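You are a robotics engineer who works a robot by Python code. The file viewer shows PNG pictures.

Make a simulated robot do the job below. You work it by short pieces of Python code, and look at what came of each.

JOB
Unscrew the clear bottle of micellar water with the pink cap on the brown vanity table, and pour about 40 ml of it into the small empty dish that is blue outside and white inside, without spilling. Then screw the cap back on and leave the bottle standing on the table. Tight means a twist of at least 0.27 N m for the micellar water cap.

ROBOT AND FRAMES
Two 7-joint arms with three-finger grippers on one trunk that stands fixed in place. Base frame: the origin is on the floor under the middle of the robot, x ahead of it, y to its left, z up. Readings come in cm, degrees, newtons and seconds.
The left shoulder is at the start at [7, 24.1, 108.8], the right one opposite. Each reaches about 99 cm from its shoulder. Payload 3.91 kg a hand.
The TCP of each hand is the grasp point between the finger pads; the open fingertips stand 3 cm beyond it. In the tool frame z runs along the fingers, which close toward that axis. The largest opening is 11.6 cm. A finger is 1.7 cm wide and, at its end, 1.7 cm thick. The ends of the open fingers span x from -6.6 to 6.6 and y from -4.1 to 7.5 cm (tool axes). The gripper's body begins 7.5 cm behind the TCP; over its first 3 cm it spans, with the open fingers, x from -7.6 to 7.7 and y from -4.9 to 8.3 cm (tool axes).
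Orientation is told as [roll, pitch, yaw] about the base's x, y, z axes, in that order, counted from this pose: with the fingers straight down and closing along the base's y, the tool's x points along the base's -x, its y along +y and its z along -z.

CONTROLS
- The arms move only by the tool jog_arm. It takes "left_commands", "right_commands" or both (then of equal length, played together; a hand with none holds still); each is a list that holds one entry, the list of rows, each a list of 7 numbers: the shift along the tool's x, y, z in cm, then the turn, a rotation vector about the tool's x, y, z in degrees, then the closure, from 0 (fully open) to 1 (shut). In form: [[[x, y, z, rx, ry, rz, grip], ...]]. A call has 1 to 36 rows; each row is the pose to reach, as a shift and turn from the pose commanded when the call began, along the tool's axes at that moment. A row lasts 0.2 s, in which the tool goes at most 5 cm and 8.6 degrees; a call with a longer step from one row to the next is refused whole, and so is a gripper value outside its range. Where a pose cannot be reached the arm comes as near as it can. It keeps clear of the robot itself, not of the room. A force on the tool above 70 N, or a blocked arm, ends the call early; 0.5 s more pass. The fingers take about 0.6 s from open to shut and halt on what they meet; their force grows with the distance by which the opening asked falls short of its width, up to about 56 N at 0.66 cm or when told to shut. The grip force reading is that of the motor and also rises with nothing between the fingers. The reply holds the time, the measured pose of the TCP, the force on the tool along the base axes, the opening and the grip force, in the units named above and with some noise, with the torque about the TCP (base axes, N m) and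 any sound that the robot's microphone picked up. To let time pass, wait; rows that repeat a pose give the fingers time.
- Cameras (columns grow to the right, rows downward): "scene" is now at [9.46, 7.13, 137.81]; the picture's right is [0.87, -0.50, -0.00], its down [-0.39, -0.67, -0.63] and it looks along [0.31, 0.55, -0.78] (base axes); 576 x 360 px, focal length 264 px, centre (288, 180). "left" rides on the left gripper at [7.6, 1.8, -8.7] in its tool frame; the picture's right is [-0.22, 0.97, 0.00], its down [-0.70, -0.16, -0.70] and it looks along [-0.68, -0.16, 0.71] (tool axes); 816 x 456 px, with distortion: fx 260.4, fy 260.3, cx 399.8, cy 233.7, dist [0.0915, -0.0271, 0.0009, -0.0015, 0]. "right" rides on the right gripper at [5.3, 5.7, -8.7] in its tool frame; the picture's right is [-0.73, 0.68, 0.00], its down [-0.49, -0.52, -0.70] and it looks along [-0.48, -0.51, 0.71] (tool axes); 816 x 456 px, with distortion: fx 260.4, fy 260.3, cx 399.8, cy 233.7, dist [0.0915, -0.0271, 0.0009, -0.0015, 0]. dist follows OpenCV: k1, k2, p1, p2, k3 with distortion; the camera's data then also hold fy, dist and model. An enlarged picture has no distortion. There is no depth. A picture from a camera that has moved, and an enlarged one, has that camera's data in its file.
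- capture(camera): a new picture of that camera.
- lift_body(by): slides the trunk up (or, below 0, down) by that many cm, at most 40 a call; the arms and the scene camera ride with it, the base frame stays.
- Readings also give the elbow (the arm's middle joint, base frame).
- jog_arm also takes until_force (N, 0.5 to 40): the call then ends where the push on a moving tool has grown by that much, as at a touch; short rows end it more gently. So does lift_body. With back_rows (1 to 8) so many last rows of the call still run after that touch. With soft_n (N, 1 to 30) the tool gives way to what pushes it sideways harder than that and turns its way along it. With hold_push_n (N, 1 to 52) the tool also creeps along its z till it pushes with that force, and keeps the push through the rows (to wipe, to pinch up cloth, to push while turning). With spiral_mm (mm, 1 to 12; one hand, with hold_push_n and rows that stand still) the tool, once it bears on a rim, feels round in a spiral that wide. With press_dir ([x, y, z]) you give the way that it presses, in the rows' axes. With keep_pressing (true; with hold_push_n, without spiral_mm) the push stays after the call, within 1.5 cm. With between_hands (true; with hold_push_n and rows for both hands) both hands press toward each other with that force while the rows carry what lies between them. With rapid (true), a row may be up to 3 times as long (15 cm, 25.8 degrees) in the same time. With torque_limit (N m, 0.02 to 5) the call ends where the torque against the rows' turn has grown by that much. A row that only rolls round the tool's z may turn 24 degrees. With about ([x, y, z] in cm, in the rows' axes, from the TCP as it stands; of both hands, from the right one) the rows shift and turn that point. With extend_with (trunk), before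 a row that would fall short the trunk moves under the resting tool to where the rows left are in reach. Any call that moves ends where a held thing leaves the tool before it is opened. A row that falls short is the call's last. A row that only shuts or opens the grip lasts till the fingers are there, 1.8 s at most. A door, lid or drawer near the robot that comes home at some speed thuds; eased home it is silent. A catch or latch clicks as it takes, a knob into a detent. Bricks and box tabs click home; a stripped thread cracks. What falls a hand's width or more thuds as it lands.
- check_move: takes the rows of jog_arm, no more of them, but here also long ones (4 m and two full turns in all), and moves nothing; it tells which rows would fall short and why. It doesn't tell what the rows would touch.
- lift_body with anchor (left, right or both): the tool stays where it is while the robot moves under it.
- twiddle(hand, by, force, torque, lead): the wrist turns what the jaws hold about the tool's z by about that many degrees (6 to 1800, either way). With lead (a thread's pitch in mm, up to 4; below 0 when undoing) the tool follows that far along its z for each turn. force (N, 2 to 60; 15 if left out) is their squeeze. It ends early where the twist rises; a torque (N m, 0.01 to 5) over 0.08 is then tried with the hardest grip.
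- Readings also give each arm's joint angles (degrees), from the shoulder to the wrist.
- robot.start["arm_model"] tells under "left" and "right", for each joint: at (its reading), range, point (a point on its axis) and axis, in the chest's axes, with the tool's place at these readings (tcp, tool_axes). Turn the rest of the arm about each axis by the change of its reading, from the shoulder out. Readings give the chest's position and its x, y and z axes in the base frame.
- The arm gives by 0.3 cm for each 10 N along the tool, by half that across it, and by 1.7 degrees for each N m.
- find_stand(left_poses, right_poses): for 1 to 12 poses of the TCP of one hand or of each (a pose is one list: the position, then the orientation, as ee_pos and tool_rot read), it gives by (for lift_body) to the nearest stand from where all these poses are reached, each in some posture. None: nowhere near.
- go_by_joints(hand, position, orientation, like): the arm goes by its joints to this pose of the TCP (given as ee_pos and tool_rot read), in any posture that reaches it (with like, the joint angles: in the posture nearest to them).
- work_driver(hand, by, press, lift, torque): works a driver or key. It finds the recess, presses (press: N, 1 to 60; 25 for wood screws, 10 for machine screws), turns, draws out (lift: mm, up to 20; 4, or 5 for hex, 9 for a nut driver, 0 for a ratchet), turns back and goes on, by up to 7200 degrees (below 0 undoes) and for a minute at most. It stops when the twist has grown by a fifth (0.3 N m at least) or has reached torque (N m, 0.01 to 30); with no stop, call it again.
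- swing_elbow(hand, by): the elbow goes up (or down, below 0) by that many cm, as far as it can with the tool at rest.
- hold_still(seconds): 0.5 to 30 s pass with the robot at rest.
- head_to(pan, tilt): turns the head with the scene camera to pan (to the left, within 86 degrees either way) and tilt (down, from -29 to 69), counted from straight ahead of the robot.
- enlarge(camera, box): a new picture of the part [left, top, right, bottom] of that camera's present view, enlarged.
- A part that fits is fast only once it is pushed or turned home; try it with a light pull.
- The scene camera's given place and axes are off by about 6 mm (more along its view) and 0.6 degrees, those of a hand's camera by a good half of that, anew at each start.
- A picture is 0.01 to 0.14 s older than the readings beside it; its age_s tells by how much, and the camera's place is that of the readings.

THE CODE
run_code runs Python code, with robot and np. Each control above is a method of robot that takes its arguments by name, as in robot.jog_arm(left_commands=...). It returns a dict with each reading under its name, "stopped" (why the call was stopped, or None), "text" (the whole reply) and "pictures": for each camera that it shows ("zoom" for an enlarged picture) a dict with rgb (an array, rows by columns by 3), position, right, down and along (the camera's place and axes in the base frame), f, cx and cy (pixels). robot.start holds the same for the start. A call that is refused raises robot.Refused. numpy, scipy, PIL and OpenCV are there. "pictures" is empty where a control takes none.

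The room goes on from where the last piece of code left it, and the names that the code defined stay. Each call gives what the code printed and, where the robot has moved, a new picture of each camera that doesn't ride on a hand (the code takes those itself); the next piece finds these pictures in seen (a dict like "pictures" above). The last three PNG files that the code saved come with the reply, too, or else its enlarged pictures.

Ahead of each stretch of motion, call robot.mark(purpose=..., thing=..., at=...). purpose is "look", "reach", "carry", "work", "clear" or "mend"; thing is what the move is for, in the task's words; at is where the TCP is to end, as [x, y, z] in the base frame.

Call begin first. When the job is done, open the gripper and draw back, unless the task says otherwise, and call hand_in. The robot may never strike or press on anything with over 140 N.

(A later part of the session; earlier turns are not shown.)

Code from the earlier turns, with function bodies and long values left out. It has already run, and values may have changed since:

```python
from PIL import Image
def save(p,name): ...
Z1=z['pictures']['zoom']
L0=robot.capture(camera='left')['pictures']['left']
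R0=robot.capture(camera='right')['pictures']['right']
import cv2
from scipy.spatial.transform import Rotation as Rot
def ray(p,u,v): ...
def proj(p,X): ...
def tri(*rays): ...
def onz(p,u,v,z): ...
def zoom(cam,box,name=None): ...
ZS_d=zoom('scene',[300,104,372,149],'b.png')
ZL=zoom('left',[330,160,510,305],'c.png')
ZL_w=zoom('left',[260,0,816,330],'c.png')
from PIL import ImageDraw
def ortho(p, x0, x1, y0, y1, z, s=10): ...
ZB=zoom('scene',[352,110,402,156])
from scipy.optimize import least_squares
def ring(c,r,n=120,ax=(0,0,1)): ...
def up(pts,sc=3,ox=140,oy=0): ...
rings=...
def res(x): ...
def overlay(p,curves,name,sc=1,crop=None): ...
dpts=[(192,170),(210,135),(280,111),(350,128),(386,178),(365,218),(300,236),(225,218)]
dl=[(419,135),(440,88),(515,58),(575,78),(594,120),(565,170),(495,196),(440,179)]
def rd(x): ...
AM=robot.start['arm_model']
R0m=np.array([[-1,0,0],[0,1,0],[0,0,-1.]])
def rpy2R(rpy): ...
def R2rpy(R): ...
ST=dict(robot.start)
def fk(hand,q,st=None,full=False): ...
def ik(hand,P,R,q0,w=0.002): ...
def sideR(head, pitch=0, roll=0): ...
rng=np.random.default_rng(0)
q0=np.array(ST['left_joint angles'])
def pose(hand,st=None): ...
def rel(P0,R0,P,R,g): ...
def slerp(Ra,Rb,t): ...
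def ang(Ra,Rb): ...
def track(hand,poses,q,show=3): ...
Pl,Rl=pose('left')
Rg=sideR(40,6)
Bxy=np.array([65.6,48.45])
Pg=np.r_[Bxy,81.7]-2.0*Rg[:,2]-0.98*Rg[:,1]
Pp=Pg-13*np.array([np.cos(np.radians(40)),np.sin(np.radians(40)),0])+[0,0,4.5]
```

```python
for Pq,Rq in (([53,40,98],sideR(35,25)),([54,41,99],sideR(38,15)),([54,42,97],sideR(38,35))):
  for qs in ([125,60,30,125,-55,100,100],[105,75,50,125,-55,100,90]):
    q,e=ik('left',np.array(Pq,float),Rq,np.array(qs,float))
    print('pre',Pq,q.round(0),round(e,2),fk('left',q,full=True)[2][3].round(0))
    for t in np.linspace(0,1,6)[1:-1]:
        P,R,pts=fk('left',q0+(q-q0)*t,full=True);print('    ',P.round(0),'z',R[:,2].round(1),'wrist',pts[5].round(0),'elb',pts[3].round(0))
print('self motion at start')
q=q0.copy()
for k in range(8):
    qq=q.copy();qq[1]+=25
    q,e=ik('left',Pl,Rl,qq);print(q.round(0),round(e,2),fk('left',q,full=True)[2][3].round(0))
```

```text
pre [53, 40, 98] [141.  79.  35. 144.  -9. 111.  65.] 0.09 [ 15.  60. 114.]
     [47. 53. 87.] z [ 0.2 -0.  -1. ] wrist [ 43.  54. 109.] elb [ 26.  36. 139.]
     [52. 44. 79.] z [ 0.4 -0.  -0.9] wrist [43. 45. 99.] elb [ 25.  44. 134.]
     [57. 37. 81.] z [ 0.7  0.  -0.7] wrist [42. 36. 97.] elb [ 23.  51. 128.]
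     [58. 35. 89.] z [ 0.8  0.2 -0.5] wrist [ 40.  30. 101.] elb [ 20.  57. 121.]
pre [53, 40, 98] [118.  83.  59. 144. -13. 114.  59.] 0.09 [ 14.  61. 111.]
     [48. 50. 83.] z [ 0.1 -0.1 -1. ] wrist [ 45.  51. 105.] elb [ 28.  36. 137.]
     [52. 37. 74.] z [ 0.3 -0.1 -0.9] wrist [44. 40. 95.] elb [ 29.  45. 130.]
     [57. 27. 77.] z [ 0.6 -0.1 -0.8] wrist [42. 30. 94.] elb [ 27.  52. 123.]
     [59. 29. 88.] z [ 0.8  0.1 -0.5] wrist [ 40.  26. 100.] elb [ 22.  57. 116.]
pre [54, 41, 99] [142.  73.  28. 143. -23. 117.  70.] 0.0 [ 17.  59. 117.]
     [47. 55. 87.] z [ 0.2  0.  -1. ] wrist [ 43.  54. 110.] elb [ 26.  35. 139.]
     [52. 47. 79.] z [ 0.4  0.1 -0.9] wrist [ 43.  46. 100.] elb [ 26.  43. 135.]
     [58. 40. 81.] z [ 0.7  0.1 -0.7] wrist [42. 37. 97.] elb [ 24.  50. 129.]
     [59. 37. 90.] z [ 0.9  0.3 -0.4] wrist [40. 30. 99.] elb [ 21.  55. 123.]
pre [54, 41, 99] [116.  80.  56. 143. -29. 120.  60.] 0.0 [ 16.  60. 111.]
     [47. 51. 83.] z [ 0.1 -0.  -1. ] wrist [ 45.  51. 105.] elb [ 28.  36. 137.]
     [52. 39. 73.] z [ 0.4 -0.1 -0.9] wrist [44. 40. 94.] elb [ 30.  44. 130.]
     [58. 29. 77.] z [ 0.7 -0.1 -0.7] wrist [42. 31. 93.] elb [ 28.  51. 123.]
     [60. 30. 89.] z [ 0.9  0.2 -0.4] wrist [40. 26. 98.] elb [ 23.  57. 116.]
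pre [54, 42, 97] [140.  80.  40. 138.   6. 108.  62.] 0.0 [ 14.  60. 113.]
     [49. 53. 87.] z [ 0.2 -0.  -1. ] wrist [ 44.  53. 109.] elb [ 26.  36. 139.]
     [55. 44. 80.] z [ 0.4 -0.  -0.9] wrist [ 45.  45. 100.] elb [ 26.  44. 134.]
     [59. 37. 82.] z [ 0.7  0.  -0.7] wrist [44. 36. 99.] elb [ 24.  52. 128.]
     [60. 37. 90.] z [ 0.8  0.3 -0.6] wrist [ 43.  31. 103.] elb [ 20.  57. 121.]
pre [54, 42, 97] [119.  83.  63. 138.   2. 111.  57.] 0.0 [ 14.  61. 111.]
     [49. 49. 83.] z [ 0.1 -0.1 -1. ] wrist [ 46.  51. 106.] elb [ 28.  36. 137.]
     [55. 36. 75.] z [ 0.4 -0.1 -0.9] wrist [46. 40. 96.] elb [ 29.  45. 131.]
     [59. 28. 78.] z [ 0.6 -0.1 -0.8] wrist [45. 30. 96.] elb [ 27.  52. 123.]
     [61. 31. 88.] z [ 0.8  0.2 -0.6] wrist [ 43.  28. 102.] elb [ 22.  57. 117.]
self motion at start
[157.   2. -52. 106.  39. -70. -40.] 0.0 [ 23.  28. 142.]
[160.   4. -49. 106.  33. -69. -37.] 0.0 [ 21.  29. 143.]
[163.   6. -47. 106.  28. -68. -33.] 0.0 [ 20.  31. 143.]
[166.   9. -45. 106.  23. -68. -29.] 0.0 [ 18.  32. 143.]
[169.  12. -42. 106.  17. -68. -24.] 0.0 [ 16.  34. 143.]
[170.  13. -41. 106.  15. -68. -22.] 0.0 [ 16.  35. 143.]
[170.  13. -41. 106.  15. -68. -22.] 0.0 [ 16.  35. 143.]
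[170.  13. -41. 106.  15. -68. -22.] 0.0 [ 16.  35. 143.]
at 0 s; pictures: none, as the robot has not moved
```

```python
ST0=dict(ST)
for lift in (12,20):
  ST=dict(ST0);ST['chest position']=list(np.array(ST0['chest position'])+[0,0,lift])
  print('LIFT',lift)
  Pp=np.array([52.5,38.7,88.]);
  for qs in ([125,45,10,125,-55,120,100],[105,55,35,125,-55,120,90],[80,65,60,125,-55,120,90]):
    q,e=ik('left',Pp,Rg,np.array(qs,float))
    print('pre',q.round(0),round(e,2),fk('left',q,full=True)[2][3].round(0))
    for t in np.linspace(0,1,6)[1:-1]:
        P,R,pts=fk('left',q0+(q-q0)*t,full=True);print('    ',P.round(0),'z',R[:,2].round(1),'wrist',pts[5].round(0),'elb',pts[3].round(0))
    q2,e=ik('left',Pg,Rg,q);print('  grasp',q2.round(0),round(e,2))
    Rc=sideR(5,6);Pc=np.array([55,20,87.])
    q3,e=ik('left',Pc,Rc,q2);print('  cap',q3.round(0),round(e,2),fk('left',q3,full=True)[2][3].round(0))
    Rp=sideR(30,6,85);Pq=np.array([59.8,61.5,83.5])-6.5*Rp[:,0]
    q4,e=ik('left',Pq,Rp,q2);print('  pour',q4.round(0),round(e,2),fk('left',q4,full=True)[2][3].round(0))
  q5,e=ik('right',np.array([57,19,97.]),rpy2R([0,0,0]),np.array(ST0['right_joint angles']));print(' right',q5.round(0),e,fk('right',q5,full=True)[2][3].round(0))
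ST=ST0
```

```text
LIFT 12
pre [102.  34.  19. 124. -45. 145. 103.] 0.0 [ 38.  44. 124.]
     [ 49.  60. 100.] z [ 0.1  0.3 -1. ] wrist [ 46.  53. 122.] elb [ 30.  30. 149.]
     [55. 56. 90.] z [ 0.4  0.4 -0.8] wrist [ 47.  46. 108.] elb [ 35.  34. 143.]
     [60. 47. 85.] z [ 0.7  0.4 -0.6] wrist [44. 39. 98.] elb [ 38.  37. 137.]
     [59. 40. 86.] z [ 0.9  0.4 -0.3] wrist [39. 31. 92.] elb [ 39.  41. 130.]
  grasp [ 92.  43.  27.  99. -35. 111. 116.] 0.0
  cap [ 96.  26.  25. 125. -62. 132.  98.] 0.0 [ 41.  39. 121.]
  pour [100.  33. -19.  95. -37.  98.  79.] 0.0 [ 38.  45. 123.]
pre [ 95.  45.  29. 124. -60. 148.  87.] 0.0 [ 34.  49. 120.]
     [48. 59. 98.] z [ 0.1  0.3 -1. ] wrist [ 47.  53. 120.] elb [ 31.  32. 148.]
     [55. 52. 85.] z [ 0.4  0.3 -0.9] wrist [ 46.  45. 105.] elb [ 35.  37. 141.]
     [59. 42. 81.] z [ 0.8  0.2 -0.6] wrist [42. 37. 95.] elb [ 37.  41. 134.]
     [59. 36. 85.] z [ 0.9  0.3 -0.3] wrist [38. 29. 91.] elb [ 37.  45. 127.]
  grasp [ 86.  50.  38.  99. -42. 110. 108.] 0.0
  cap [ 86.  40.  37. 125. -69. 123.  89.] 0.0 [ 36.  46. 116.]
  pour [103.  43. -12.  95. -43.  96.  70.] 0.0 [ 34.  50. 124.]
pre [ 75.  60.  55. 124. -73. 142.  73.] 0.0 [ 27.  55. 113.]
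     [47. 55. 92.] z [ 0.   0.2 -1. ] wrist [ 47.  51. 115.] elb [ 33.  33. 146.]
     [52. 43. 77.] z [ 0.3  0.1 -0.9] wrist [45. 41. 98.] elb [ 37.  39. 136.]
     [56. 30. 74.] z [ 0.7 -0.1 -0.7] wrist [40. 31. 90.] elb [ 37.  45. 126.]
     [57. 28. 82.] z [ 0.9  0.2 -0.3] wrist [36. 25. 89.] elb [ 33.  50. 118.]
  grasp [ 70.  58.  61.  99. -51. 107.  99.] 0.0
  cap [ 69.  51.  58. 125. -72. 111.  83.] 0.0 [ 30.  51. 110.]
  pour [ 74.  82.  52.  95. -61.  72.  43.] 0.0 [ 14.  60. 117.]
 right [ 105.   -8.   68.   70.   87.   88. -134.] 0.0007288312537032148 [ 42. -16. 129.]
LIFT 20
pre [ 89.  31.  22. 112. -46. 144. 107.] 0.0 [ 39.  42. 125.]
     [ 50.  60. 108.] z [ 0.1  0.3 -0.9] wrist [ 48.  53. 129.] elb [ 32.  30. 156.]
     [58. 55. 95.] z [ 0.4  0.4 -0.8] wrist [ 49.  46. 114.] elb [ 37.  33. 149.]
     [62. 46. 89.] z [ 0.7  0.3 -0.6] wrist [ 45.  38. 102.] elb [ 40.  36. 141.]
     [60. 39. 88.] z [ 0.9  0.4 -0.3] wrist [40. 31. 94.] elb [ 41.  39. 133.]
  grasp [ 79.  38.  31.  86. -34. 108. 121.] 0.0
  cap [ 84.  24.  26. 113. -65. 131. 101.] 0.0 [ 41.  38. 122.]
  pour [ 85.  35.  -9.  82. -35.  97.  78.] 0.0 [ 37.  46. 123.]
pre [ 83.  41.  32. 112. -59. 146.  94.] 0.0 [ 36.  47. 122.]
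     [ 50.  59. 105.] z [ 0.1  0.3 -1. ] wrist [ 48.  53. 127.] elb [ 32.  31. 155.]
     [57. 52. 91.] z [ 0.4  0.3 -0.9] wrist [ 48.  45. 111.] elb [ 37.  35. 147.]
     [61. 41. 85.] z [ 0.7  0.2 -0.6] wrist [44. 37. 99.] elb [ 40.  39. 138.]
     [60. 36. 86.] z [ 0.9  0.3 -0.3] wrist [39. 29. 93.] elb [ 39.  43. 129.]
  grasp [ 73.  44.  42.  86. -42. 108. 115.] 0.0
  cap [ 74.  37.  40. 113. -72. 121.  94.] 0.0 [ 36.  45. 118.]
  pour [ 86.  46.   3.  82. -45.  94.  68.] 0.0 [ 32.  51. 124.]
pre [ 67.  52.  53. 112. -72. 141.  82.] 0.0 [ 29.  52. 117.]
     [ 49.  56. 101.] z [ 0.   0.2 -1. ] wrist [ 49.  51. 123.] elb [ 33.  32. 154.]
     [54. 45. 84.] z [ 0.3  0.1 -0.9] wrist [ 47.  41. 105.] elb [ 38.  38. 143.]
     [57. 32. 79.] z [ 0.7 -0.  -0.7] wrist [42. 32. 95.] elb [ 39.  43. 132.]
     [58. 29. 84.] z [ 0.9  0.2 -0.3] wrist [37. 26. 91.] elb [ 35.  48. 123.]
  grasp [ 62.  50.  60.  86. -51. 105. 107.] 0.0
  cap [ 61.  45.  57. 113. -76. 110.  89.] 0.0 [ 31.  49. 114.]
  pour [ 70.  68.  42.  82. -61.  81.  53.] 0.0 [ 21.  58. 121.]
 right [  98.   -9.   65.   68.   84.   82. -131.] 0.0007499224578890856 [ 43. -15. 132.]
at 0 s; pictures: none, as the robot has not moved
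```

```python
Pp=Pg-11*np.array([np.cos(np.radians(40)),np.sin(np.radians(40)),0])+[0,0,2.5]
qe,e=ik('left',Pp,Rg,np.array([105,60,35,130,-50,130,85.]));print(Pp,qe.round(0))
for t in (.55,.65,.75):
    qm=q0+(qe-q0)*t
    P,R=fk('left',qm)
    for Pm in ([52,44,92],[54,43,90]):
        q,e=ik('left',np.array(Pm,float),R,qm)
        print(t,Pm,R2rpy(R).round(0),'z',R[:,2].round(2),'x',R[:,0].round(2),q.round(0),round(e,2),fk('left',q,full=True)[2][3].round(0))
        print('     ',[fk('left',q0+(q-q0)*s)[0].round(0).tolist() for s in (.25,.5,.75)])
        track('left',[(np.array(Pm)+(Pp-np.array(Pm))*s,slerp(R,Rg,s)) for s in np.linspace(0,1,9)[1:]],q,4)
```

```text
[55.01988333 40.85152714 84.40905693] [106.  58.  33. 130. -54. 135.  82.]
0.55 [52, 44, 92] [-36. -21.  79.] z [ 0.63  0.16 -0.76] x [-0.19 -0.92 -0.35] [168.  19. -24. 136.  -1.  16.  33.] 0.0 [ 17.  37. 142.]
      [[43.0, 57.0, 97.0], [45.0, 55.0, 93.0], [48.0, 50.0, 91.0]]
0 [170.  29. -24. 138.  -8.  28.  39.] 0.0 elbow [ 15.  44. 139.]
4 [160.  80. -14. 139. -40.  83.  48.] 0.0 elbow [ 12.  61. 113.]
7 [170. 143. -13. 130. -72.  90.  45.] 0.0 elbow [ 5. 46. 79.]
0.55 [54, 43, 90] [-36. -21.  79.] z [ 0.63  0.16 -0.76] x [-0.19 -0.92 -0.35] [163.  19. -20. 133.   0.  19.  32.] 0.0 [ 20.  37. 141.]
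      [[43.0, 57.0, 96.0], [46.0, 54.0, 91.0], [50.0, 50.0, 89.0]]
0 [165.  32. -20. 136.  -4.  31.  35.] 0.0 elbow [ 18.  45. 138.]
4 [147.  77.  -3. 138. -40.  85.  51.] 0.0 elbow [ 14.  60. 114.]
7 [109.  55.  29. 130. -51. 135.  85.] 0.0 elbow [ 29.  54. 113.]
0.65 [52, 44, 92] [-53.  -6.  97.] z [ 0.79  0.17 -0.59] x [ 0.13 -0.99 -0.11] [120. 107.  57. 141.  19.  70. -59.] 0.0 [  1.  60. 103.]
      [[47.0, 44.0, 79.0], [52.0, 28.0, 74.0], [56.0, 28.0, 83.0]]
0 [124. 109.  49. 142.   8.  66. -40.] 0.0 elbow [ -0.  60. 101.]
4 [156. 133.   5. 139. -42.  71.  11.] 0.0 elbow [-0. 51. 85.]
7 [169. 147. -11. 130. -72.  87.  44.] 0.0 elbow [ 4. 44. 77.]
0.65 [54, 43, 90] [-53.  -6.  97.] z [ 0.79  0.17 -0.59] x [ 0.13 -0.99 -0.11] [124. 102.  49. 138.  15.  69. -53.] 0.0 [  4.  61. 104.]
      [[47.0, 46.0, 80.0], [52.0, 31.0, 74.0], [57.0, 29.0, 81.0]]
0 [127. 104.  42. 139.   4.  65. -34.] 0.0 elbow [  3.  61. 103.]
4 [158. 127.   0. 137. -44.  74.  16.] 0.0 elbow [ 2. 54. 87.]
7 [169. 147. -11. 130. -72.  87.  44.] 0.0 elbow [ 4. 44. 77.]
0.75 [52, 44, 92] [-65.  16. 112.] z [ 0.89  0.23 -0.4 ] x [ 0.36 -0.89  0.28] [112. 108.  55. 143.  -5.  64. -14.] 0.0 [ -1.  60. 104.]
      [[44.0, 44.0, 77.0], [47.0, 26.0, 71.0], [54.0, 25.0, 80.0]]
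0 [114. 106.  48. 143. -16.  67.   2.] 0.0 elbow [  1.  60. 103.]
4 [109.  81.  36. 138. -51. 103.  55.] 0.0 elbow [ 15.  60. 109.]
7 [ 97.  64.  43. 130. -58. 134.  76.] 0.0 elbow [ 25.  56. 109.]
0.75 [54, 43, 90] [-65.  16. 112.] z [ 0.89  0.23 -0.4 ] x [ 0.36 -0.89  0.28] [117. 103.  47. 141. -10.  66.  -9.] 0.0 [  3.  61. 104.]
      [[44.0, 46.0, 78.0], [47.0, 30.0, 70.0], [54.0, 27.0, 78.0]]
0 [118. 101.  42. 140. -20.  69.   7.] 0.0 elbow [  4.  61. 104.]
4 [108.  78.  35. 136. -51. 105.  57.] 0.0 elbow [ 17.  60. 109.]
7 [ 98.  64.  43. 130. -58. 134.  76.] 0.0 elbow [ 26.  56. 109.]
at 0 s; pictures: none, as the robot has not moved
```

```python
lift=16
ST=dict(ST0);ST['chest position']=list(np.array(ST0['chest position'])+[0,0,lift])
for Pq,Rq in (([51,38,98],sideR(36,15)),([51,38,96],sideR(34,12))):
  for qs in ([115,45,15,125,-45,120,100],[100,55,35,125,-50,120,90],[85,62,52,125,-55,120,90]):
    q,e=ik('left',np.array(Pq,float),Rq,np.array(qs,float))
    print('pre',Pq,q.round(0),round(e,2),fk('left',q,full=True)[2][3].round(0))
    print('     ',[fk('left',q0+(q-q0)*s)[0].round(0).tolist() for s in (.2,.4,.5,.6,.8)])
    q2,e=ik('left',Pg,Rg,q);print('  grasp',q2.round(0),round(e,2))
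ST=ST0
```

```text
pre [51, 38, 98] [116.  47.  18. 137. -38. 129. 100.] 0.0 [ 31.  51. 133.]
      [[46.0, 58.0, 103.0], [50.0, 53.0, 93.0], [52.0, 49.0, 90.0], [54.0, 45.0, 89.0], [55.0, 39.0, 93.0]]
  grasp [ 86.  40.  28.  93. -34. 110. 120.] 0.0
pre [51, 38, 98] [105.  61.  32. 137. -49. 130.  84.] 0.0 [ 26.  56. 127.]
      [[46.0, 56.0, 100.0], [49.0, 48.0, 87.0], [51.0, 43.0, 85.0], [53.0, 38.0, 85.0], [55.0, 34.0, 91.0]]
  grasp [ 79.  47.  40.  93. -42. 109. 111.] 0.0
pre [51, 38, 98] [ 89.  69.  50. 137. -55. 128.  76.] 0.0 [ 23.  58. 122.]
      [[45.0, 53.0, 97.0], [48.0, 42.0, 83.0], [49.0, 35.0, 80.0], [51.0, 30.0, 81.0], [54.0, 29.0, 89.0]]
  grasp [ 71.  52.  53.  93. -48. 107. 105.] 0.0
pre [51, 38, 96] [112.  44.  16. 135. -45. 133. 102.] 0.0 [ 34.  49. 132.]
      [[46.0, 59.0, 104.0], [51.0, 54.0, 93.0], [53.0, 50.0, 90.0], [55.0, 46.0, 89.0], [55.0, 39.0, 91.0]]
  grasp [ 86.  40.  28.  93. -34. 110. 119.] 0.0
pre [51, 38, 96] [102.  59.  30. 135. -56. 132.  86.] 0.0 [ 28.  55. 126.]
      [[46.0, 57.0, 100.0], [49.0, 50.0, 87.0], [51.0, 44.0, 84.0], [53.0, 39.0, 84.0], [55.0, 34.0, 89.0]]
  grasp [ 79.  47.  41.  93. -42. 109. 111.] 0.0
pre [51, 38, 96] [ 86.  67.  48. 135. -61. 128.  78.] 0.0 [ 23.  57. 121.]
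      [[45.0, 54.0, 97.0], [47.0, 43.0, 82.0], [49.0, 36.0, 79.0], [51.0, 31.0, 79.0], [54.0, 29.0, 87.0]]
  grasp [ 70.  52.  54.  93. -49. 107. 105.] 0.0
at 0 s; pictures: none, as the robot has not moved
```

```python
lift=16
ST=dict(ST0);ST['chest position']=list(np.array(ST0['chest position'])+[0,0,lift])
def tips(P,R,r=6.65):
    out=[]
    for a in (90,210,330):
        for z in (3,-2,-7.5): out.append(P+R@np.array([r*np.cos(np.radians(a)),r*np.sin(np.radians(a)),z]))
    out.append(P+R@np.array([8.5,1.8,-8]))
    return np.array(out)
for Pq,Rq,qs in (([49,36,93],sideR(34,10),[108,40,17,130,-50,138,102]),([49,35,92],sideR(32,12),[108,40,15,130,-50,138,102])):
    q,e=ik('left',np.array(Pq,float),Rq,np.array(qs,float))
    print('pre',Pq,R2rpy(Rq).round(1),q.round(0),round(e,2),fk('left',q,full=True)[2][3].round(0))
    for s in np.linspace(0,1,11):
        P,R=fk('left',q0+(q-q0)*s);T=tips(P,R)
        print('   ',P.round(0),'minz',T[:,2].min().round(1),'to bottle',np.hypot(*(T[:,:2]-Bxy).T).min().round(1))
ST=ST0
```

```text
pre [49, 36, 93] [  -0.   80. -146.] [104.  34.  16. 133. -51. 147. 101.] 0.0 [ 38.  44. 129.]
    [ 41.  58. 119.] minz 115.8 to bottle 19.4
    [ 44.  59. 111.] minz 107.2 to bottle 16.9
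    [ 47.  59. 104.] minz 99.1 to bottle 15.1
    [50. 58. 98.] minz 92.3 to bottle 13.4
    [53. 55. 93.] minz 87.6 to bottle 11.4
    [55. 51. 90.] minz 85.2 to bottle 8.1
    [56. 46. 88.] minz 82.0 to bottle 6.1
    [56. 41. 89.] minz 81.5 to bottle 7.2
    [55. 38. 90.] minz 83.8 to bottle 10.5
    [53. 36. 92.] minz 88.1 to bottle 13.9
    [49. 36. 93.] minz 86.8 to bottle 16.9
pre [49, 35, 92] [   0.   78. -148.] [103.  35.  17. 133. -50. 143. 102.] 0.0 [ 38.  45. 129.]
    [ 41.  58. 119.] minz 115.8 to bottle 19.4
    [ 44.  59. 111.] minz 107.0 to bottle 16.8
    [ 47.  59. 103.] minz 98.8 to bottle 15.1
    [50. 58. 97.] minz 91.8 to bottle 13.4
    [52. 55. 92.] minz 86.8 to bottle 11.4
    [54. 50. 89.] minz 84.1 to bottle 8.3
    [55. 45. 87.] minz 80.8 to bottle 6.5
    [56. 40. 87.] minz 80.1 to bottle 7.9
    [55. 37. 89.] minz 82.4 to bottle 11.3
    [52. 35. 91.] minz 86.7 to bottle 14.7
    [49. 35. 92.] minz 85.7 to bottle 17.1
at 0 s; pictures: none, as the robot has not moved
```

```python
def upd(r,show=True):
    global ST
    ST={**ST,**{k:v for k,v in r.items() if k not in('pictures','text')}}
    if show: print(r['text']); print('stopped:',r['stopped'])
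    return r
robot.mark(purpose='reach',thing='bottle of micellar water',at=[63.4,47.9,81.9])
upd(robot.lift_body(by=16),False)
try:
    upd(robot.go_by_joints(hand='left',position=[47.5,34.5,93],orientation=[float(v) for v in R2rpy(sideR(33,10))],like=[105,34,16,135,-51,147,101]))
except robot.Refused as ex: print('refused',ex)
L1=robot.capture(camera='left')['pictures']['left'];save(L1,'a.png')
```

```text
time: 11.8
left_ee_pos: [47.47, 34.51, 93.0]
left_tool_rot: [-0.4, 79.8, -147.5]
left_wrist_force: [0.1, -0.4, 0.4]
left_torque: [-0.01, 0.02, 0.02]
left_grip_width: 11.59
left_grip_force: 0.1
left_joint angles: [103.9, 27.5, 14.1, 134.9, -51.1, 153.1, 102.6]
left_elbow: [40.01, 40.4, 129.86]
right_ee_pos: [42.71, 8.41, 122.19]
right_tool_rot: [-0.1, 0.1, 0.0]
right_wrist_force: [-0.4, 0.6, 0.4]
right_torque: [-0.02, 0.0, 0.0]
right_grip_width: 11.61
right_grip_force: 0.1
right_joint angles: [128.5, 14.6, 81.3, 104.3, 95.6, 100.5, -126.4]
right_elbow: [35.86, -30.39, 147.32]
trunk travel left (down, up): [-78.5, 5.5]
chest position: [0.48, 0.08, 125.03]
chest axes: [[1.0, 0.0, -0.0036], [0.0, 1.0, -0.0009], [0.0036, 0.0009, 1.0]]
head pan, tilt: [60.1, 50.7]
stopped: None
at 12 s; pictures: scene, a.png
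```

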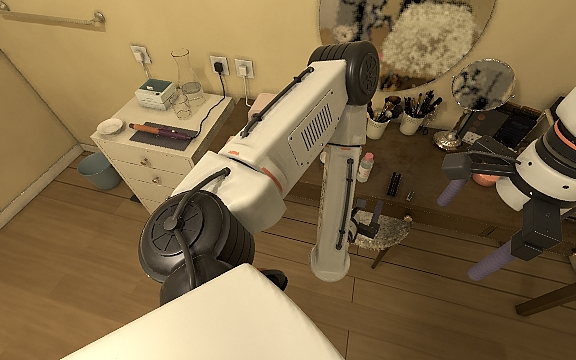

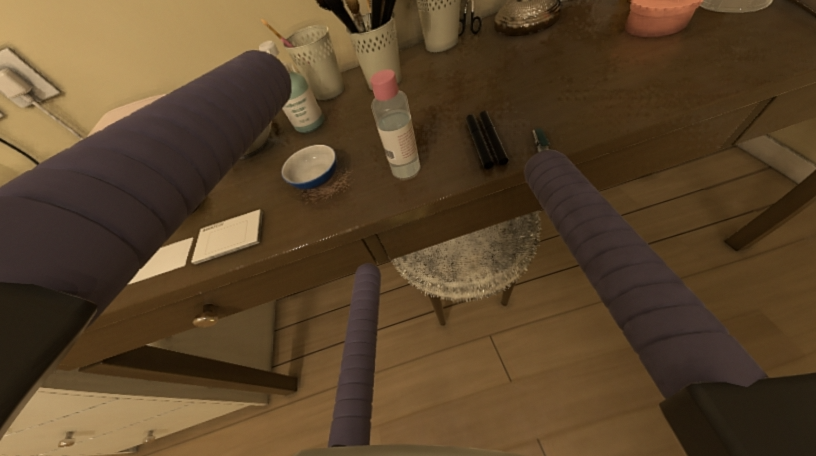

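```python
ZL1=zoom('left',[340,60,460,190],'a.png')
ZL1d=zoom('left',[180,130,370,275],'b.png')
ZL1p=zoom('left',[420,90,600,220],'c.png')
for p in (ZL1,ZL1d,ZL1p): print({k:v for k,v in p.items() if k!='rgb'})
ox=270
Image.fromarray(ZL1['rgb'][:,ox:ox+280]).resize((700,int(ZL1['rgb'].shape[0]*2.5)),Image.BICUBIC).save('a.png')
```

```text
{'position': array([ 42.32,  29.02, 102.06]), 'right': array([ 0.4973, -0.8393, -0.2198]), 'down': array([-0.7689, -0.309 , -0.5598]), 'along': array([ 0.4018,  0.4474, -0.799 ]), 'f': 943.6, 'cx': 406.8, 'cy': 609.9, 'age_s': 0.052}
{'position': array([ 42.32,  29.02, 102.06]), 'right': array([ 0.4973, -0.8393, -0.2198]), 'down': array([-0.7689, -0.309 , -0.5598]), 'along': array([ 0.4018,  0.4474, -0.799 ]), 'f': 821.5, 'cx': 783.6, 'cy': 322.7, 'age_s': 0.052}
{'position': array([ 42.32,  29.02, 102.06]), 'right': array([ 0.4973, -0.8393, -0.2198]), 'down': array([-0.7689, -0.309 , -0.5598]), 'along': array([ 0.4018,  0.4474, -0.799 ]), 'f': 927.2, 'cx': 29.4, 'cy': 500.0, 'age_s': 0.052}
at 12 s; pictures: b.png, c.png, a.png
```

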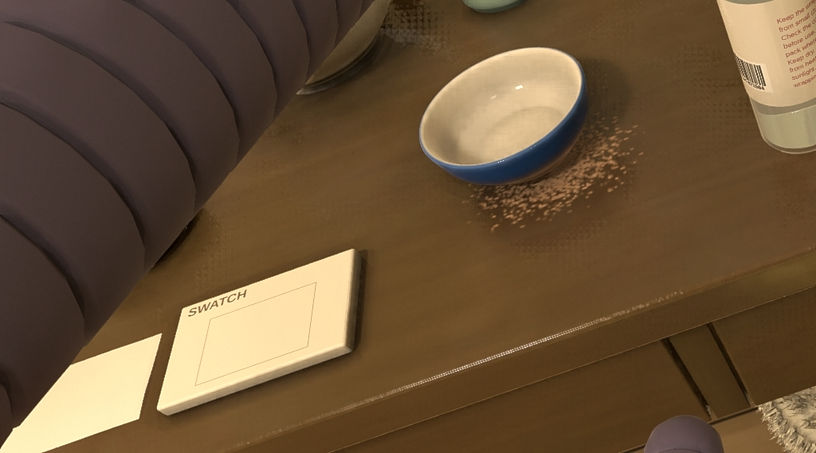

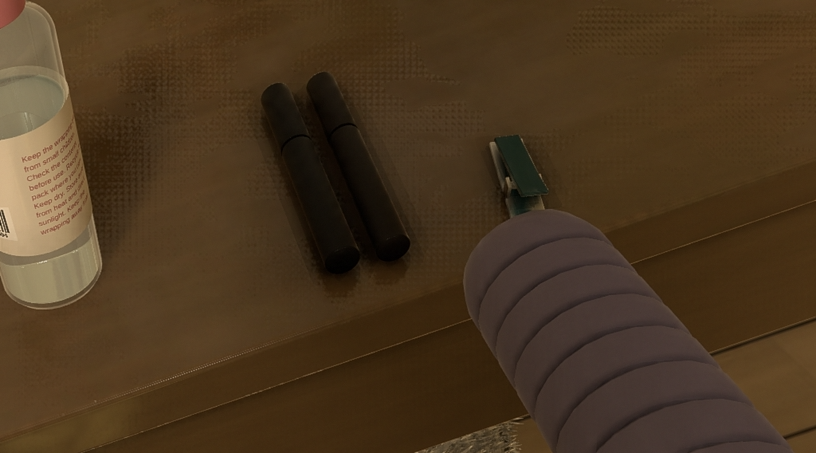

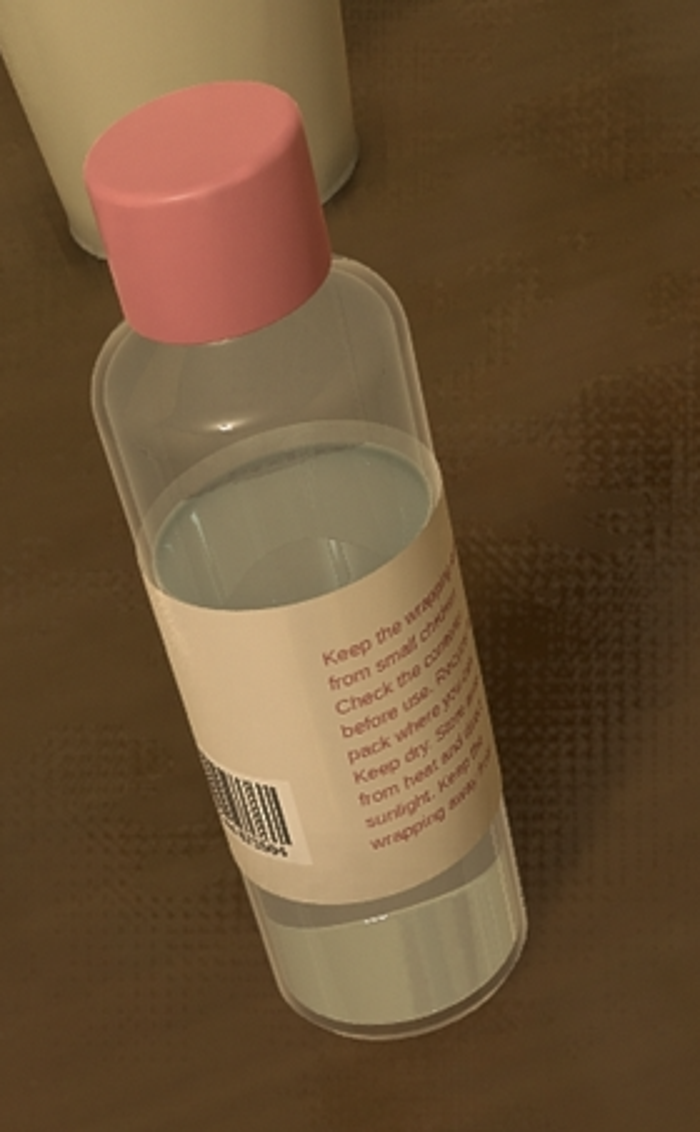

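```python
def corr(p,d):
    # d: shift (right,down,along) cm and rotation (deg) in the camera's own axes
    M=np.stack([p['right'],p['down'],p['along']],1).astype(float)
    U,_,Vt=np.linalg.svd(M);M=U@Vt
    q=dict(p);q['position']=np.array(p['position'])+M@d[:3]
    M2=M@Rot.from_rotvec(np.radians(d[3:6])).as_matrix()
    q['right'],q['down'],q['along']=M2.T
    return q
def ringres(p,pts,c,r,ax=(0,0,1)):
    uv=proj(p,ring(c,r,360,ax));a=uv;b=np.roll(uv,-1,0);out=[]
    cen=proj(p,c)[0]
    for q in np.array(pts,float):
        ab=b-a;t=np.clip(((q-a)*ab).sum(1)/(ab*ab).sum(1),0,1);n=a+ab*t[:,None]
        dd=np.linalg.norm(n-q,axis=1);i=dd.argmin()
        out.append(dd[i]*np.sign(np.linalg.norm(q-cen)-np.linalg.norm(n[i]-cen)))
    return np.array(out)
u1=lambda pts:up(pts,2.5,270,0)
ringsL1={'base':u1([(283,990),(320,1027),(380,1040),(450,1025),(505,985),(527,930)]),
'lab_lo':u1([(245,872),(280,897),(335,906),(410,893),(470,860),(499,820)]),
'lab_hi':u1([(143,572),(175,601),(235,610),(320,597),(400,555),(440,500),(330,421),(240,440),(170,490),(400,430)]),
'liq':u1([(157,555),(190,500),(260,460),(350,444),(410,462),(430,495)]),
'cap_lo':u1([(127,322),(160,341),(210,342),(270,323),(315,293),(331,262)]),
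'cap_hi':u1([(86,165),(115,122),(170,91),(230,80),(285,92)])}
u0=lambda pts:up(pts,3,180,160)
ringsL0={'base':u0([(207,160),(235,120),(300,100),(370,118),(412,165)]),
'lab_lo':u0([(197,245),(230,213),(300,201),(360,211),(405,245)]),
'lab_hi':u0([(167,470),(205,428),(280,412),(350,428),(400,470),(408,505)])}
dl1=[(419,135),(440,92),(485,60),(540,47),(577,60),(585,90),(560,128),(510,157),(460,166),(430,156)]
pts_obs=[[(ZL1d,'L',(355,250)),(ZL_w,'L',(307,192)),(Z1,'S',(82,210))],
[(ZL1d,'L',(349,347)),(ZL_w,'L',(260,159)),(Z1,'S',(69,256))],
[(ZL1d,'L',(159,408)),(ZL_w,'L',(331,58))],
[(ZL1d,'L',(182,308)),(ZL_w,'L',(381,105))],
[(ZL1d,'L',(161,334)),(ZL_w,'L',(390,81))],
[(ZL1d,'L',(139,419)),(ZL_w,'L',(348,40))]]
P0s=[tri(*[ray(p,*uv) for p,_,uv in o])[0] for o in pts_obs]
names=['bx','by','base','lab_lo','lab_hi','liq','cap_lo','cap_hi','R','Ri','Rc','dx','dy','dz','dr']
def resb(x):
    dL,dS=x[15:21],x[21:27];v=dict(zip(names,x));out=[]
    rs=dict(base=v['R']-.03,lab_lo=v['R'],lab_hi=v['R'],liq=v['Ri'],cap_lo=v['Rc'],cap_hi=v['Rc']-.05)
    for p,d,rg in ((ZB,dS,rings),(ZL1,dL,ringsL1),(ZL,dL,ringsL0)):
        pc=corr(p,d)
        for k,pp in rg.items(): out+=list(ringres(pc,pp,[v['bx'],v['by'],v[k]],rs[k])/1.2)
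    for p,d,pp in ((ZS_d,dS,dpts),(ZL,dL,dl),(ZL1d,dL,dl1)):
        out+=list(ringres(corr(p,d),pp,[v['dx'],v['dy'],v['dz']],v['dr'])/2)
    for i,o in enumerate(pts_obs):
        X=x[27+3*i:30+3*i]
        for p,c,uv in o: out+=list((proj(corr(p,dL if c=='L' else dS),X)[0]-uv)/1.2)
    out+=list(dL/np.array([.2,.2,.3,.22,.22,.22]))+list(dS/np.array([.35,.35,.6,.35,.35,.35]))
    return np.array(out)
x0=np.r_[[65.5,48.5,76.2,78.9,83.9,83.7,87.1,88.7,2.1,1.9,1.36,59.8,61.5,78.9,4.2],np.zeros(12),np.concatenate(P0s)]
s=least_squares(resb,x0,loss='soft_l1',x_scale=.1,max_nfev=40)
print({k:round(v,2) for k,v in zip(names,s.x)});print('dL',s.x[15:21].round(2),'dS',s.x[21:27].round(2));print(s.x[27:].reshape(-1,3).round(2));print(np.sqrt(np.mean(s.fun**2)))
cov=np.linalg.inv(s.jac.T@s.jac);print(np.sqrt(np.diag(cov))[:27].round(2))
dL,dS=s.x[15:21],s.x[21:27];BV=dict(zip(names,s.x))
for uv in ((420,383),(560,335),(680,294)): print(onz(corr(ZL1d,dL),*uv,BV['base']-.1))
print(onz(corr(ZL1p,dL),200,366,BV['base']-.1))
```

```text
{'bx': np.float64(64.95), 'by': np.float64(48.24), 'base': np.float64(77.0), 'lab_lo': np.float64(79.67), 'lab_hi': np.float64(84.64), 'liq': np.float64(84.44), 'cap_lo': np.float64(87.8), 'cap_hi': np.float64(89.46), 'R': np.float64(2.08), 'Ri': np.float64(1.87), 'Rc': np.float64(1.35), 'dx': np.float64(59.22), 'dy': np.float64(61.05), 'dz': np.float64(79.77), 'dr': np.float64(4.13)}
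dL [-0.39 -0.15  0.24 -0.04  0.08  0.06] dS [ 0.04 -0.24 -0.45 -0.04 -0.08  0.04]
[[50.55 64.87 77.39]
 [46.51 60.76 77.23]
 [40.37 67.04 77.39]
 [44.39 71.02 77.56]
 [42.96 71.76 76.92]
 [39.54 68.37 76.85]]
0.5320983183429687
[0.52 0.13 0.55 0.52 0.46 0.47 0.43 0.41 0.03 0.03 0.02 0.46 0.26 0.51
 0.05 0.24 0.12 0.37 0.16 0.14 0.16 0.28 0.3  0.65 0.18 0.17 0.2 ]
[46.59509288 56.37717693 76.90134087]
[50.91712845 52.00478556 76.90134087]
[54.5726131  48.29636904 76.90134087]
[62.34701045 40.62382383 76.90134087]
at 12 s; pictures: none, as the robot has not moved
```

```python
def toolcam(p,P,R):
    q=dict(p);q['position']=R.T@(np.array(p['position'])-P)
    for k in('right','down','along'): q[k]=R.T@np.array(p[k])
    return q
Pl1,Rl1=pose('left')
TL=toolcam(L1,Pl1,Rl1);print({k:np.round(TL[k],3) for k in('position','right','down','along')})
TL0=toolcam(L0,*pose('left',ST0));print({k:np.round(TL0[k],3) for k in('position','right','down','along')})
TR0=toolcam(R0,*pose('right',ST0));print({k:np.round(TR0[k],3) for k in('position','right','down','along')})
def purple(rgb):
    a=cv2.GaussianBlur(rgb.astype(np.float32),(0,0),.7)
    return (a[...,2]-a[...,1])/(a.sum(2)+10)
def edgepts(rgb,th=-0.02):
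    m=(purple(rgb)>th).astype(np.uint8)
    m=cv2.morphologyEx(m,cv2.MORPH_OPEN,np.ones((5,5)));m=cv2.morphologyEx(m,cv2.MORPH_CLOSE,np.ones((5,5)))
    return m
def fingers(r,ztip=3,rf=.85):
    out=[]
    for a in (90,210,330):
        c=np.array([r*np.cos(np.radians(a)),r*np.sin(np.radians(a)),0])
        for z in (ztip-rf,0,-2.5,-5): out.append(ring(c+[0,0,z],rf,40))
        out.append((c+[0,0,ztip])[None])
    return out
overlay(TL,fingers(6.65),'a.png',1.6)
overlay(TR0,fingers(6.65),'b.png',1.6)
Image.fromarray(np.clip(128+purple(L1['rgb'])*1000,0,255).astype(np.uint8)).save('c.png')
```

```text
{'position': array([ 7.625,  1.802, -8.795]), 'right': array([-0.222,  0.975,  0.001]), 'down': array([-0.695, -0.157, -0.701]), 'along': array([-0.684, -0.156,  0.713])}
{'position': array([ 7.55,  1.59, -8.67]), 'right': array([-0.223,  0.975, -0.001]), 'down': array([-0.697, -0.16 , -0.699]), 'along': array([-0.681, -0.155,  0.715])}
{'position': array([ 5.14,  5.68, -8.76]), 'right': array([-0.732,  0.682,  0.004]), 'down': array([-0.488, -0.521, -0.7  ]), 'along': array([-0.475, -0.514,  0.714])}
at 12 s; pictures: a.png, b.png, c.png
```

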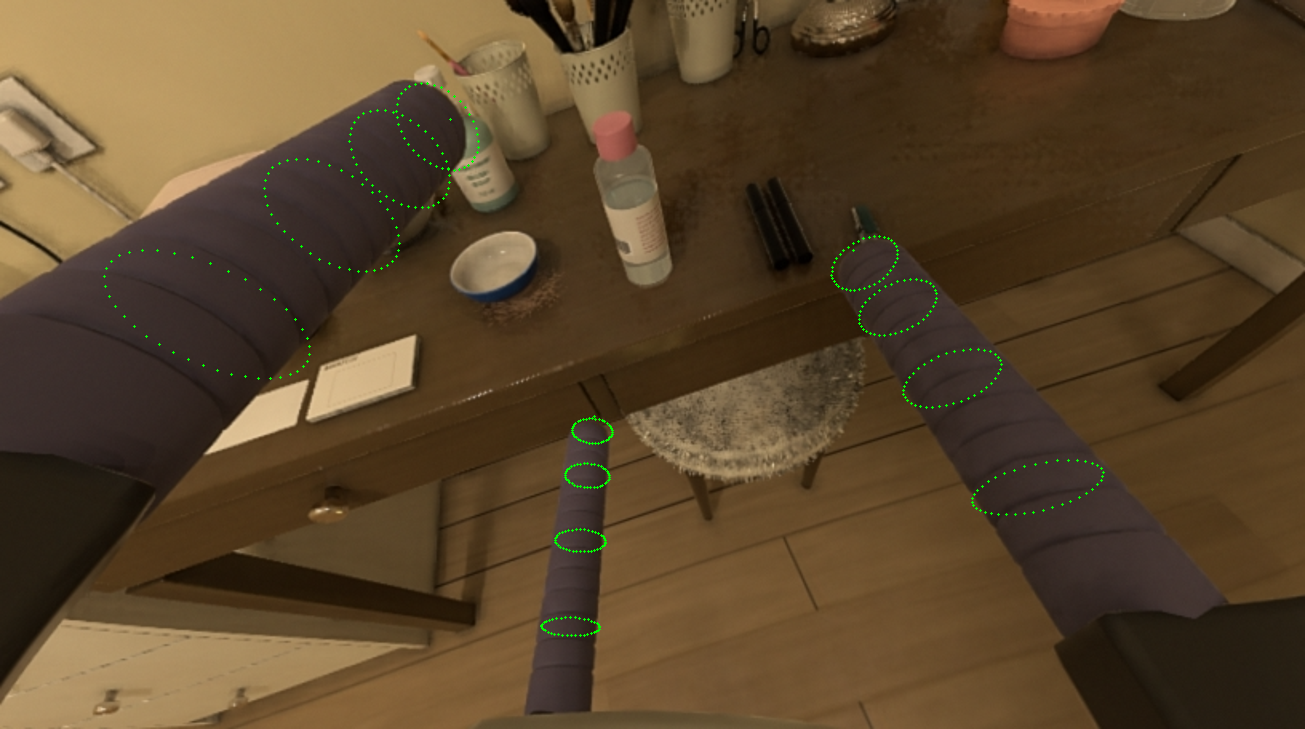

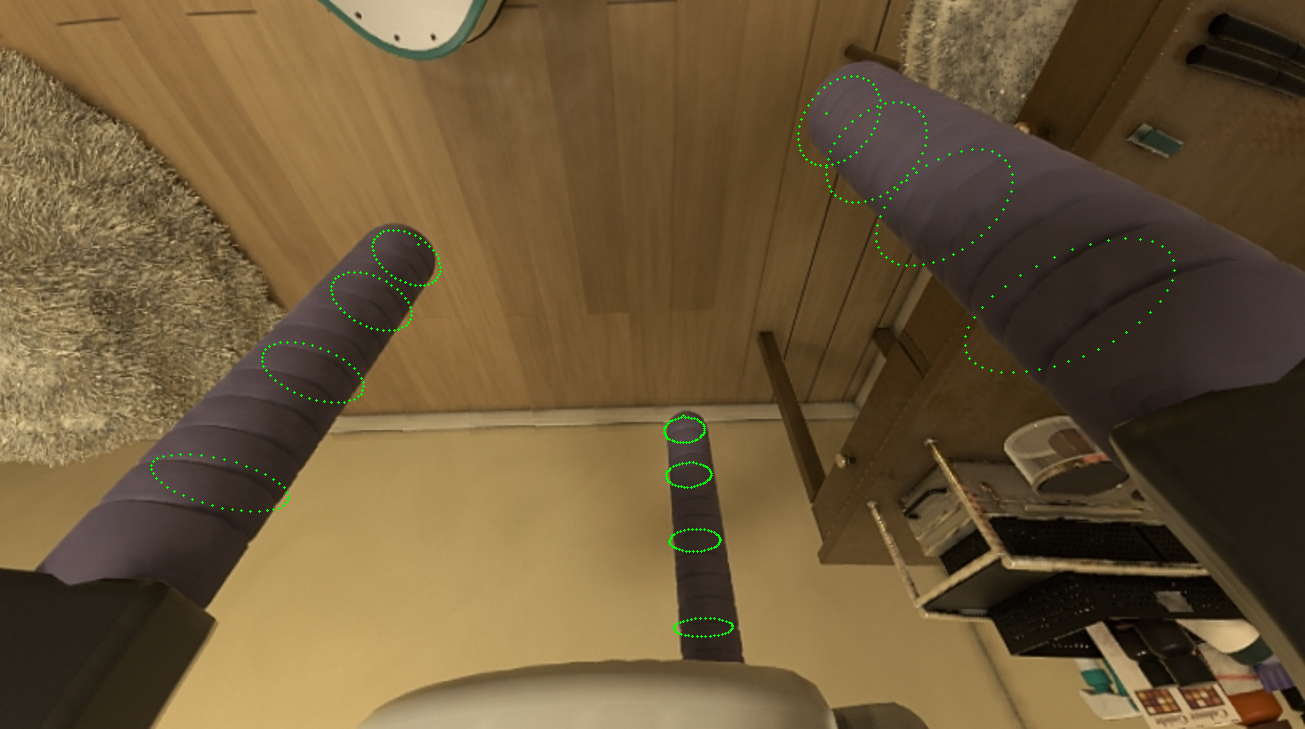

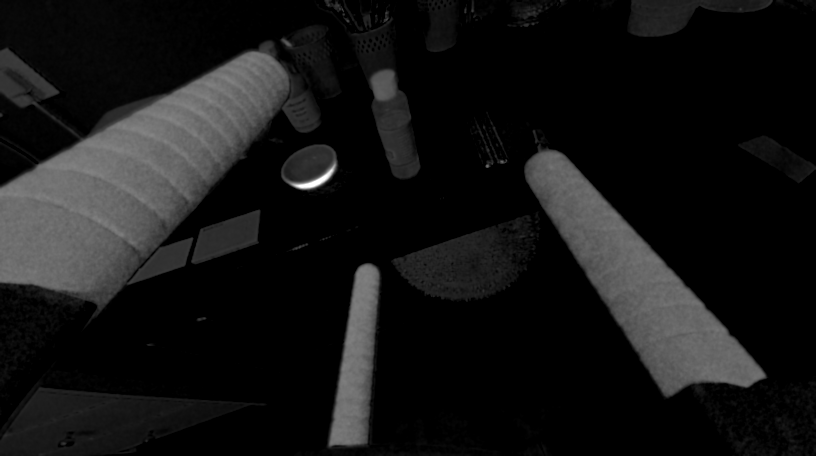

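```python
def rays(p,uv):
    uv=np.array(uv,float).reshape(-1,2)
    if p.get('dist') is not None and np.any(np.array(p['dist'])!=0):
        K=np.array([[p['f'],0,p['cx']],[0,p.get('fy',p['f']),p['cy']],[0,0,1]])
        xy=cv2.undistortPointsIter(uv[:,None],K,np.array(p['dist']),None,None,(3,50,1e-9))[:,0]
    else: xy=(uv-[p['cx'],p['cy']])/p['f']
    d=np.array(p['along'])+xy[:,:1]*np.array(p['right'])+xy[:,1:]*np.array(p['down'])
    return d/np.linalg.norm(d,axis=1,keepdims=True)
def fingedges(rgb,th):
    g=cv2.resize(purple(rgb),None,fx=3,fy=3,interpolation=cv2.INTER_LINEAR)
    m=(g>th).astype(np.uint8);m=cv2.morphologyEx(m,cv2.MORPH_OPEN,np.ones((9,9)))
    cs,_=cv2.findContours(m,cv2.RETR_EXTERNAL,cv2.CHAIN_APPROX_NONE)
    cs=[c[:,0] for c in cs if cv2.contourArea(c)>9*2000]
    return [((c+.5)/3-.5)[::12] for c in cs]
def fingdist(p,uv,rin,ztip,f0,tap,tin=0):
    d=rays(p,uv);o=np.array(p['position']);zs=np.linspace(ztip-f0,ztip-10.5,120)
    rf=f0+tap*(ztip-f0-zs);rc=rin+f0+tin*(ztip-f0-zs)
    best=np.full(len(d),1e9);bz=np.zeros(len(d));bd=np.ones(len(d))
    for a in (90,210,330):
        C=np.stack([rc*np.cos(np.radians(a)),rc*np.sin(np.radians(a)),zs],1)-o
        t=d@C.T;dist=np.sqrt(np.maximum((C*C).sum(1)[None]-t*t,0))-rf[None]
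        i=dist.argmin(1);v=dist[np.arange(len(d)),i];k=v<best
        best[k]=v[k];bz[k]=zs[i][k];bd[k]=t[np.arange(len(d)),i][k]
    return best/bd*p['f'],bz
def nominal(p,pos):
    q=dict(p);q['position']=np.array(pos,float);return q
TLn=nominal(TL,[7.6,1.75,-8.72]);TRn=nominal(TR0,[5.3,5.7,-8.72])
for k,v in zip(('right','down','along'),([-.2224,.975,0],[-.6962,-.1588,-.70],[-.6825,-.1557,.714])): TLn[k]=np.array(v)
E={}
for nm,p,rgb in (('L',TLn,L1['rgb']),('R',TRn,R0['rgb'])):
    pv=purple(rgb);print(np.percentile(pv,[10,50,80,90,95]))
    uv=np.concatenate(fingedges(rgb,-0.045 if nm=='L' else -0.035))
    r,bz=fingdist(p,uv,5.8,3,.85,.02,.02)
    k=(np.abs(r)<16)&(bz>-5.2)&(uv[:,0]>4)&(uv[:,0]<811)&(uv[:,1]<400)
    E[nm]=uv[k];print(nm,k.sum())
def rf_(x):
    out=[fingdist(corr(TLn,x[:6]),E['L'],5.8,3,x[12],x[13],x[14])[0]/3,fingdist(corr(TRn,x[6:12]),E['R'],5.8,3,x[12],x[13],x[14])[0]/3]
    out.append(x[:12]/np.array([.2,.2,.3,.22,.22,.22]*2))
    return np.concatenate(out)
s=least_squares(rf_,np.r_[np.zeros(12),.85,.02,.02],loss='soft_l1',f_scale=.5,x_scale=.1)
print(s.x.round(3),np.median(np.abs(s.fun))*3)
print(np.sqrt(np.diag(np.linalg.inv(s.jac.T@s.jac))).round(3))
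fL,fR,FP=s.x[:6],s.x[6:12],s.x[12:]
print(corr(TLn,fL)['position'],corr(TRn,fR)['position'])
```

```text
[-0.17281334 -0.13626795 -0.09111531 -0.02752282 -0.01862811]
L 302
[-0.1545298  -0.13089571 -0.08755177 -0.03794966 -0.01021868]
R 204
[ 0.074 -0.312  1.322  0.344  0.169 -0.221  0.218 -0.071  1.3   -0.15
 -0.048  0.67   0.608  0.009 -0.024] 1.149111740252978
[0.066 0.129 0.074 0.569 0.308 0.223 0.059 0.104 0.099 0.42  0.24  0.33
 0.023 0.004 0.009]
[ 6.89799539  1.66610464 -7.55779203] [ 4.55703437  5.2172608  -7.74108936]
at 12 s; pictures: none, as the robot has not moved
```

```python
def fingdist2(p,uv,rin,ztip,f0,tap,tin,tl,angs=(90,210,330)):
    # stack of discs; tip is an ellipsoid cap of axial length tl
    d=rays(p,uv);o=np.array(p['position'])
    s_=np.r_[tl*(1-np.cos(np.linspace(0,np.pi/2,25))),np.linspace(tl,10.5,200)[1:]]
    zs=ztip-s_;rf=np.where(s_<tl,f0*np.sqrt(np.clip(1-(1-s_/tl)**2,0,1)),f0+tap*(s_-tl));rc=rin+f0+tin*np.maximum(s_-tl,0)
    t=(zs[None]-o[2])/d[:,2:3];X=o[0]+t*d[:,:1];Y=o[1]+t*d[:,1:2]
    best=np.full(len(d),1e9);bz=np.zeros(len(d));bd=np.ones(len(d));ar=np.arange(len(d))
    for a in angs:
        ex=X-rc*np.cos(np.radians(a));ey=Y-rc*np.sin(np.radians(a));h=np.hypot(ex,ey)
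        dist=(h-rf)*np.sqrt(np.clip(1-((ex*d[:,:1]+ey*d[:,1:2])/h)**2,.05,1))
        dist=np.where(t>0,dist,1e9)
        i=dist.argmin(1);v=dist[ar,i];k=v<best
        best[k]=v[k];bz[k]=zs[i][k];bd[k]=t[ar,i][k]
    return best/bd*p['f'],bz
E={}
for nm,p,rgb in (('L',TLn,L0['rgb']),('R',TRn,R0['rgb'])):
    uv=np.concatenate(fingedges(rgb,-0.07))
    r,bz=fingdist2(p,uv,5.8,3,.85,.02,.02,.8)
    k=(np.abs(r)<14)&(bz>-5.2)&(uv[:,0]>4)&(uv[:,0]<811)&(uv[:,1]<400)
    E[nm]=uv[k];print(nm,k.sum())
def rf_(x):
    out=[fingdist2(corr(TLn,x[:6]),E['L'],5.8,3,*x[12:])[0]/3,fingdist2(corr(TRn,x[6:12]),E['R'],5.8,3,*x[12:])[0]/3]
    out.append(x[:12]/np.array([.2,.2,.3,.22,.22,.22]*2));out.append([(x[12]-.85)/.02])
    return np.concatenate(out)
s=least_squares(rf_,np.r_[np.zeros(12),.85,.02,.02,.8],loss='soft_l1',f_scale=.5,x_scale=.1)
print(s.x.round(3),np.median(np.abs(s.fun))*3)
fL,fR,FP=s.x[:6],s.x[6:12],s.x[12:]
print(corr(TLn,fL)['position'],corr(TRn,fR)['position'])
for nm,p,rgb,d,fn in (('L',TLn,L0['rgb'],fL,'a.png'),('R',TRn,R0['rgb'],fR,'b.png')):
    r,_=fingdist2(corr(p,d),E[nm],5.8,3,*FP)
    im=Image.fromarray(rgb).resize((1632,912),Image.BICUBIC);dr=ImageDraw.Draw(im)
    for (u,v),e in zip(E[nm],r):
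        c=(0,255,0) if abs(e)<1 else ((255,0,0) if e>0 else (0,128,255));w=1+min(abs(e),4)/2
        dr.ellipse([2*u+.5-w,2*v+.5-w,2*u+.5+w,2*v+.5+w],fill=c)
    im.save(fn)
```

```text
L 302
R 275
[ 0.079 -0.212  0.537 -0.045  0.077  0.086  0.039  0.091  0.621  0.045
  0.097  0.44   0.821 -0.002 -0.005  1.064] 0.4675296614773444
[ 7.36374717  1.77713338 -8.18837081] [ 4.93196415  5.35985576 -8.34010197]
at 12 s; pictures: a.png, b.png
```

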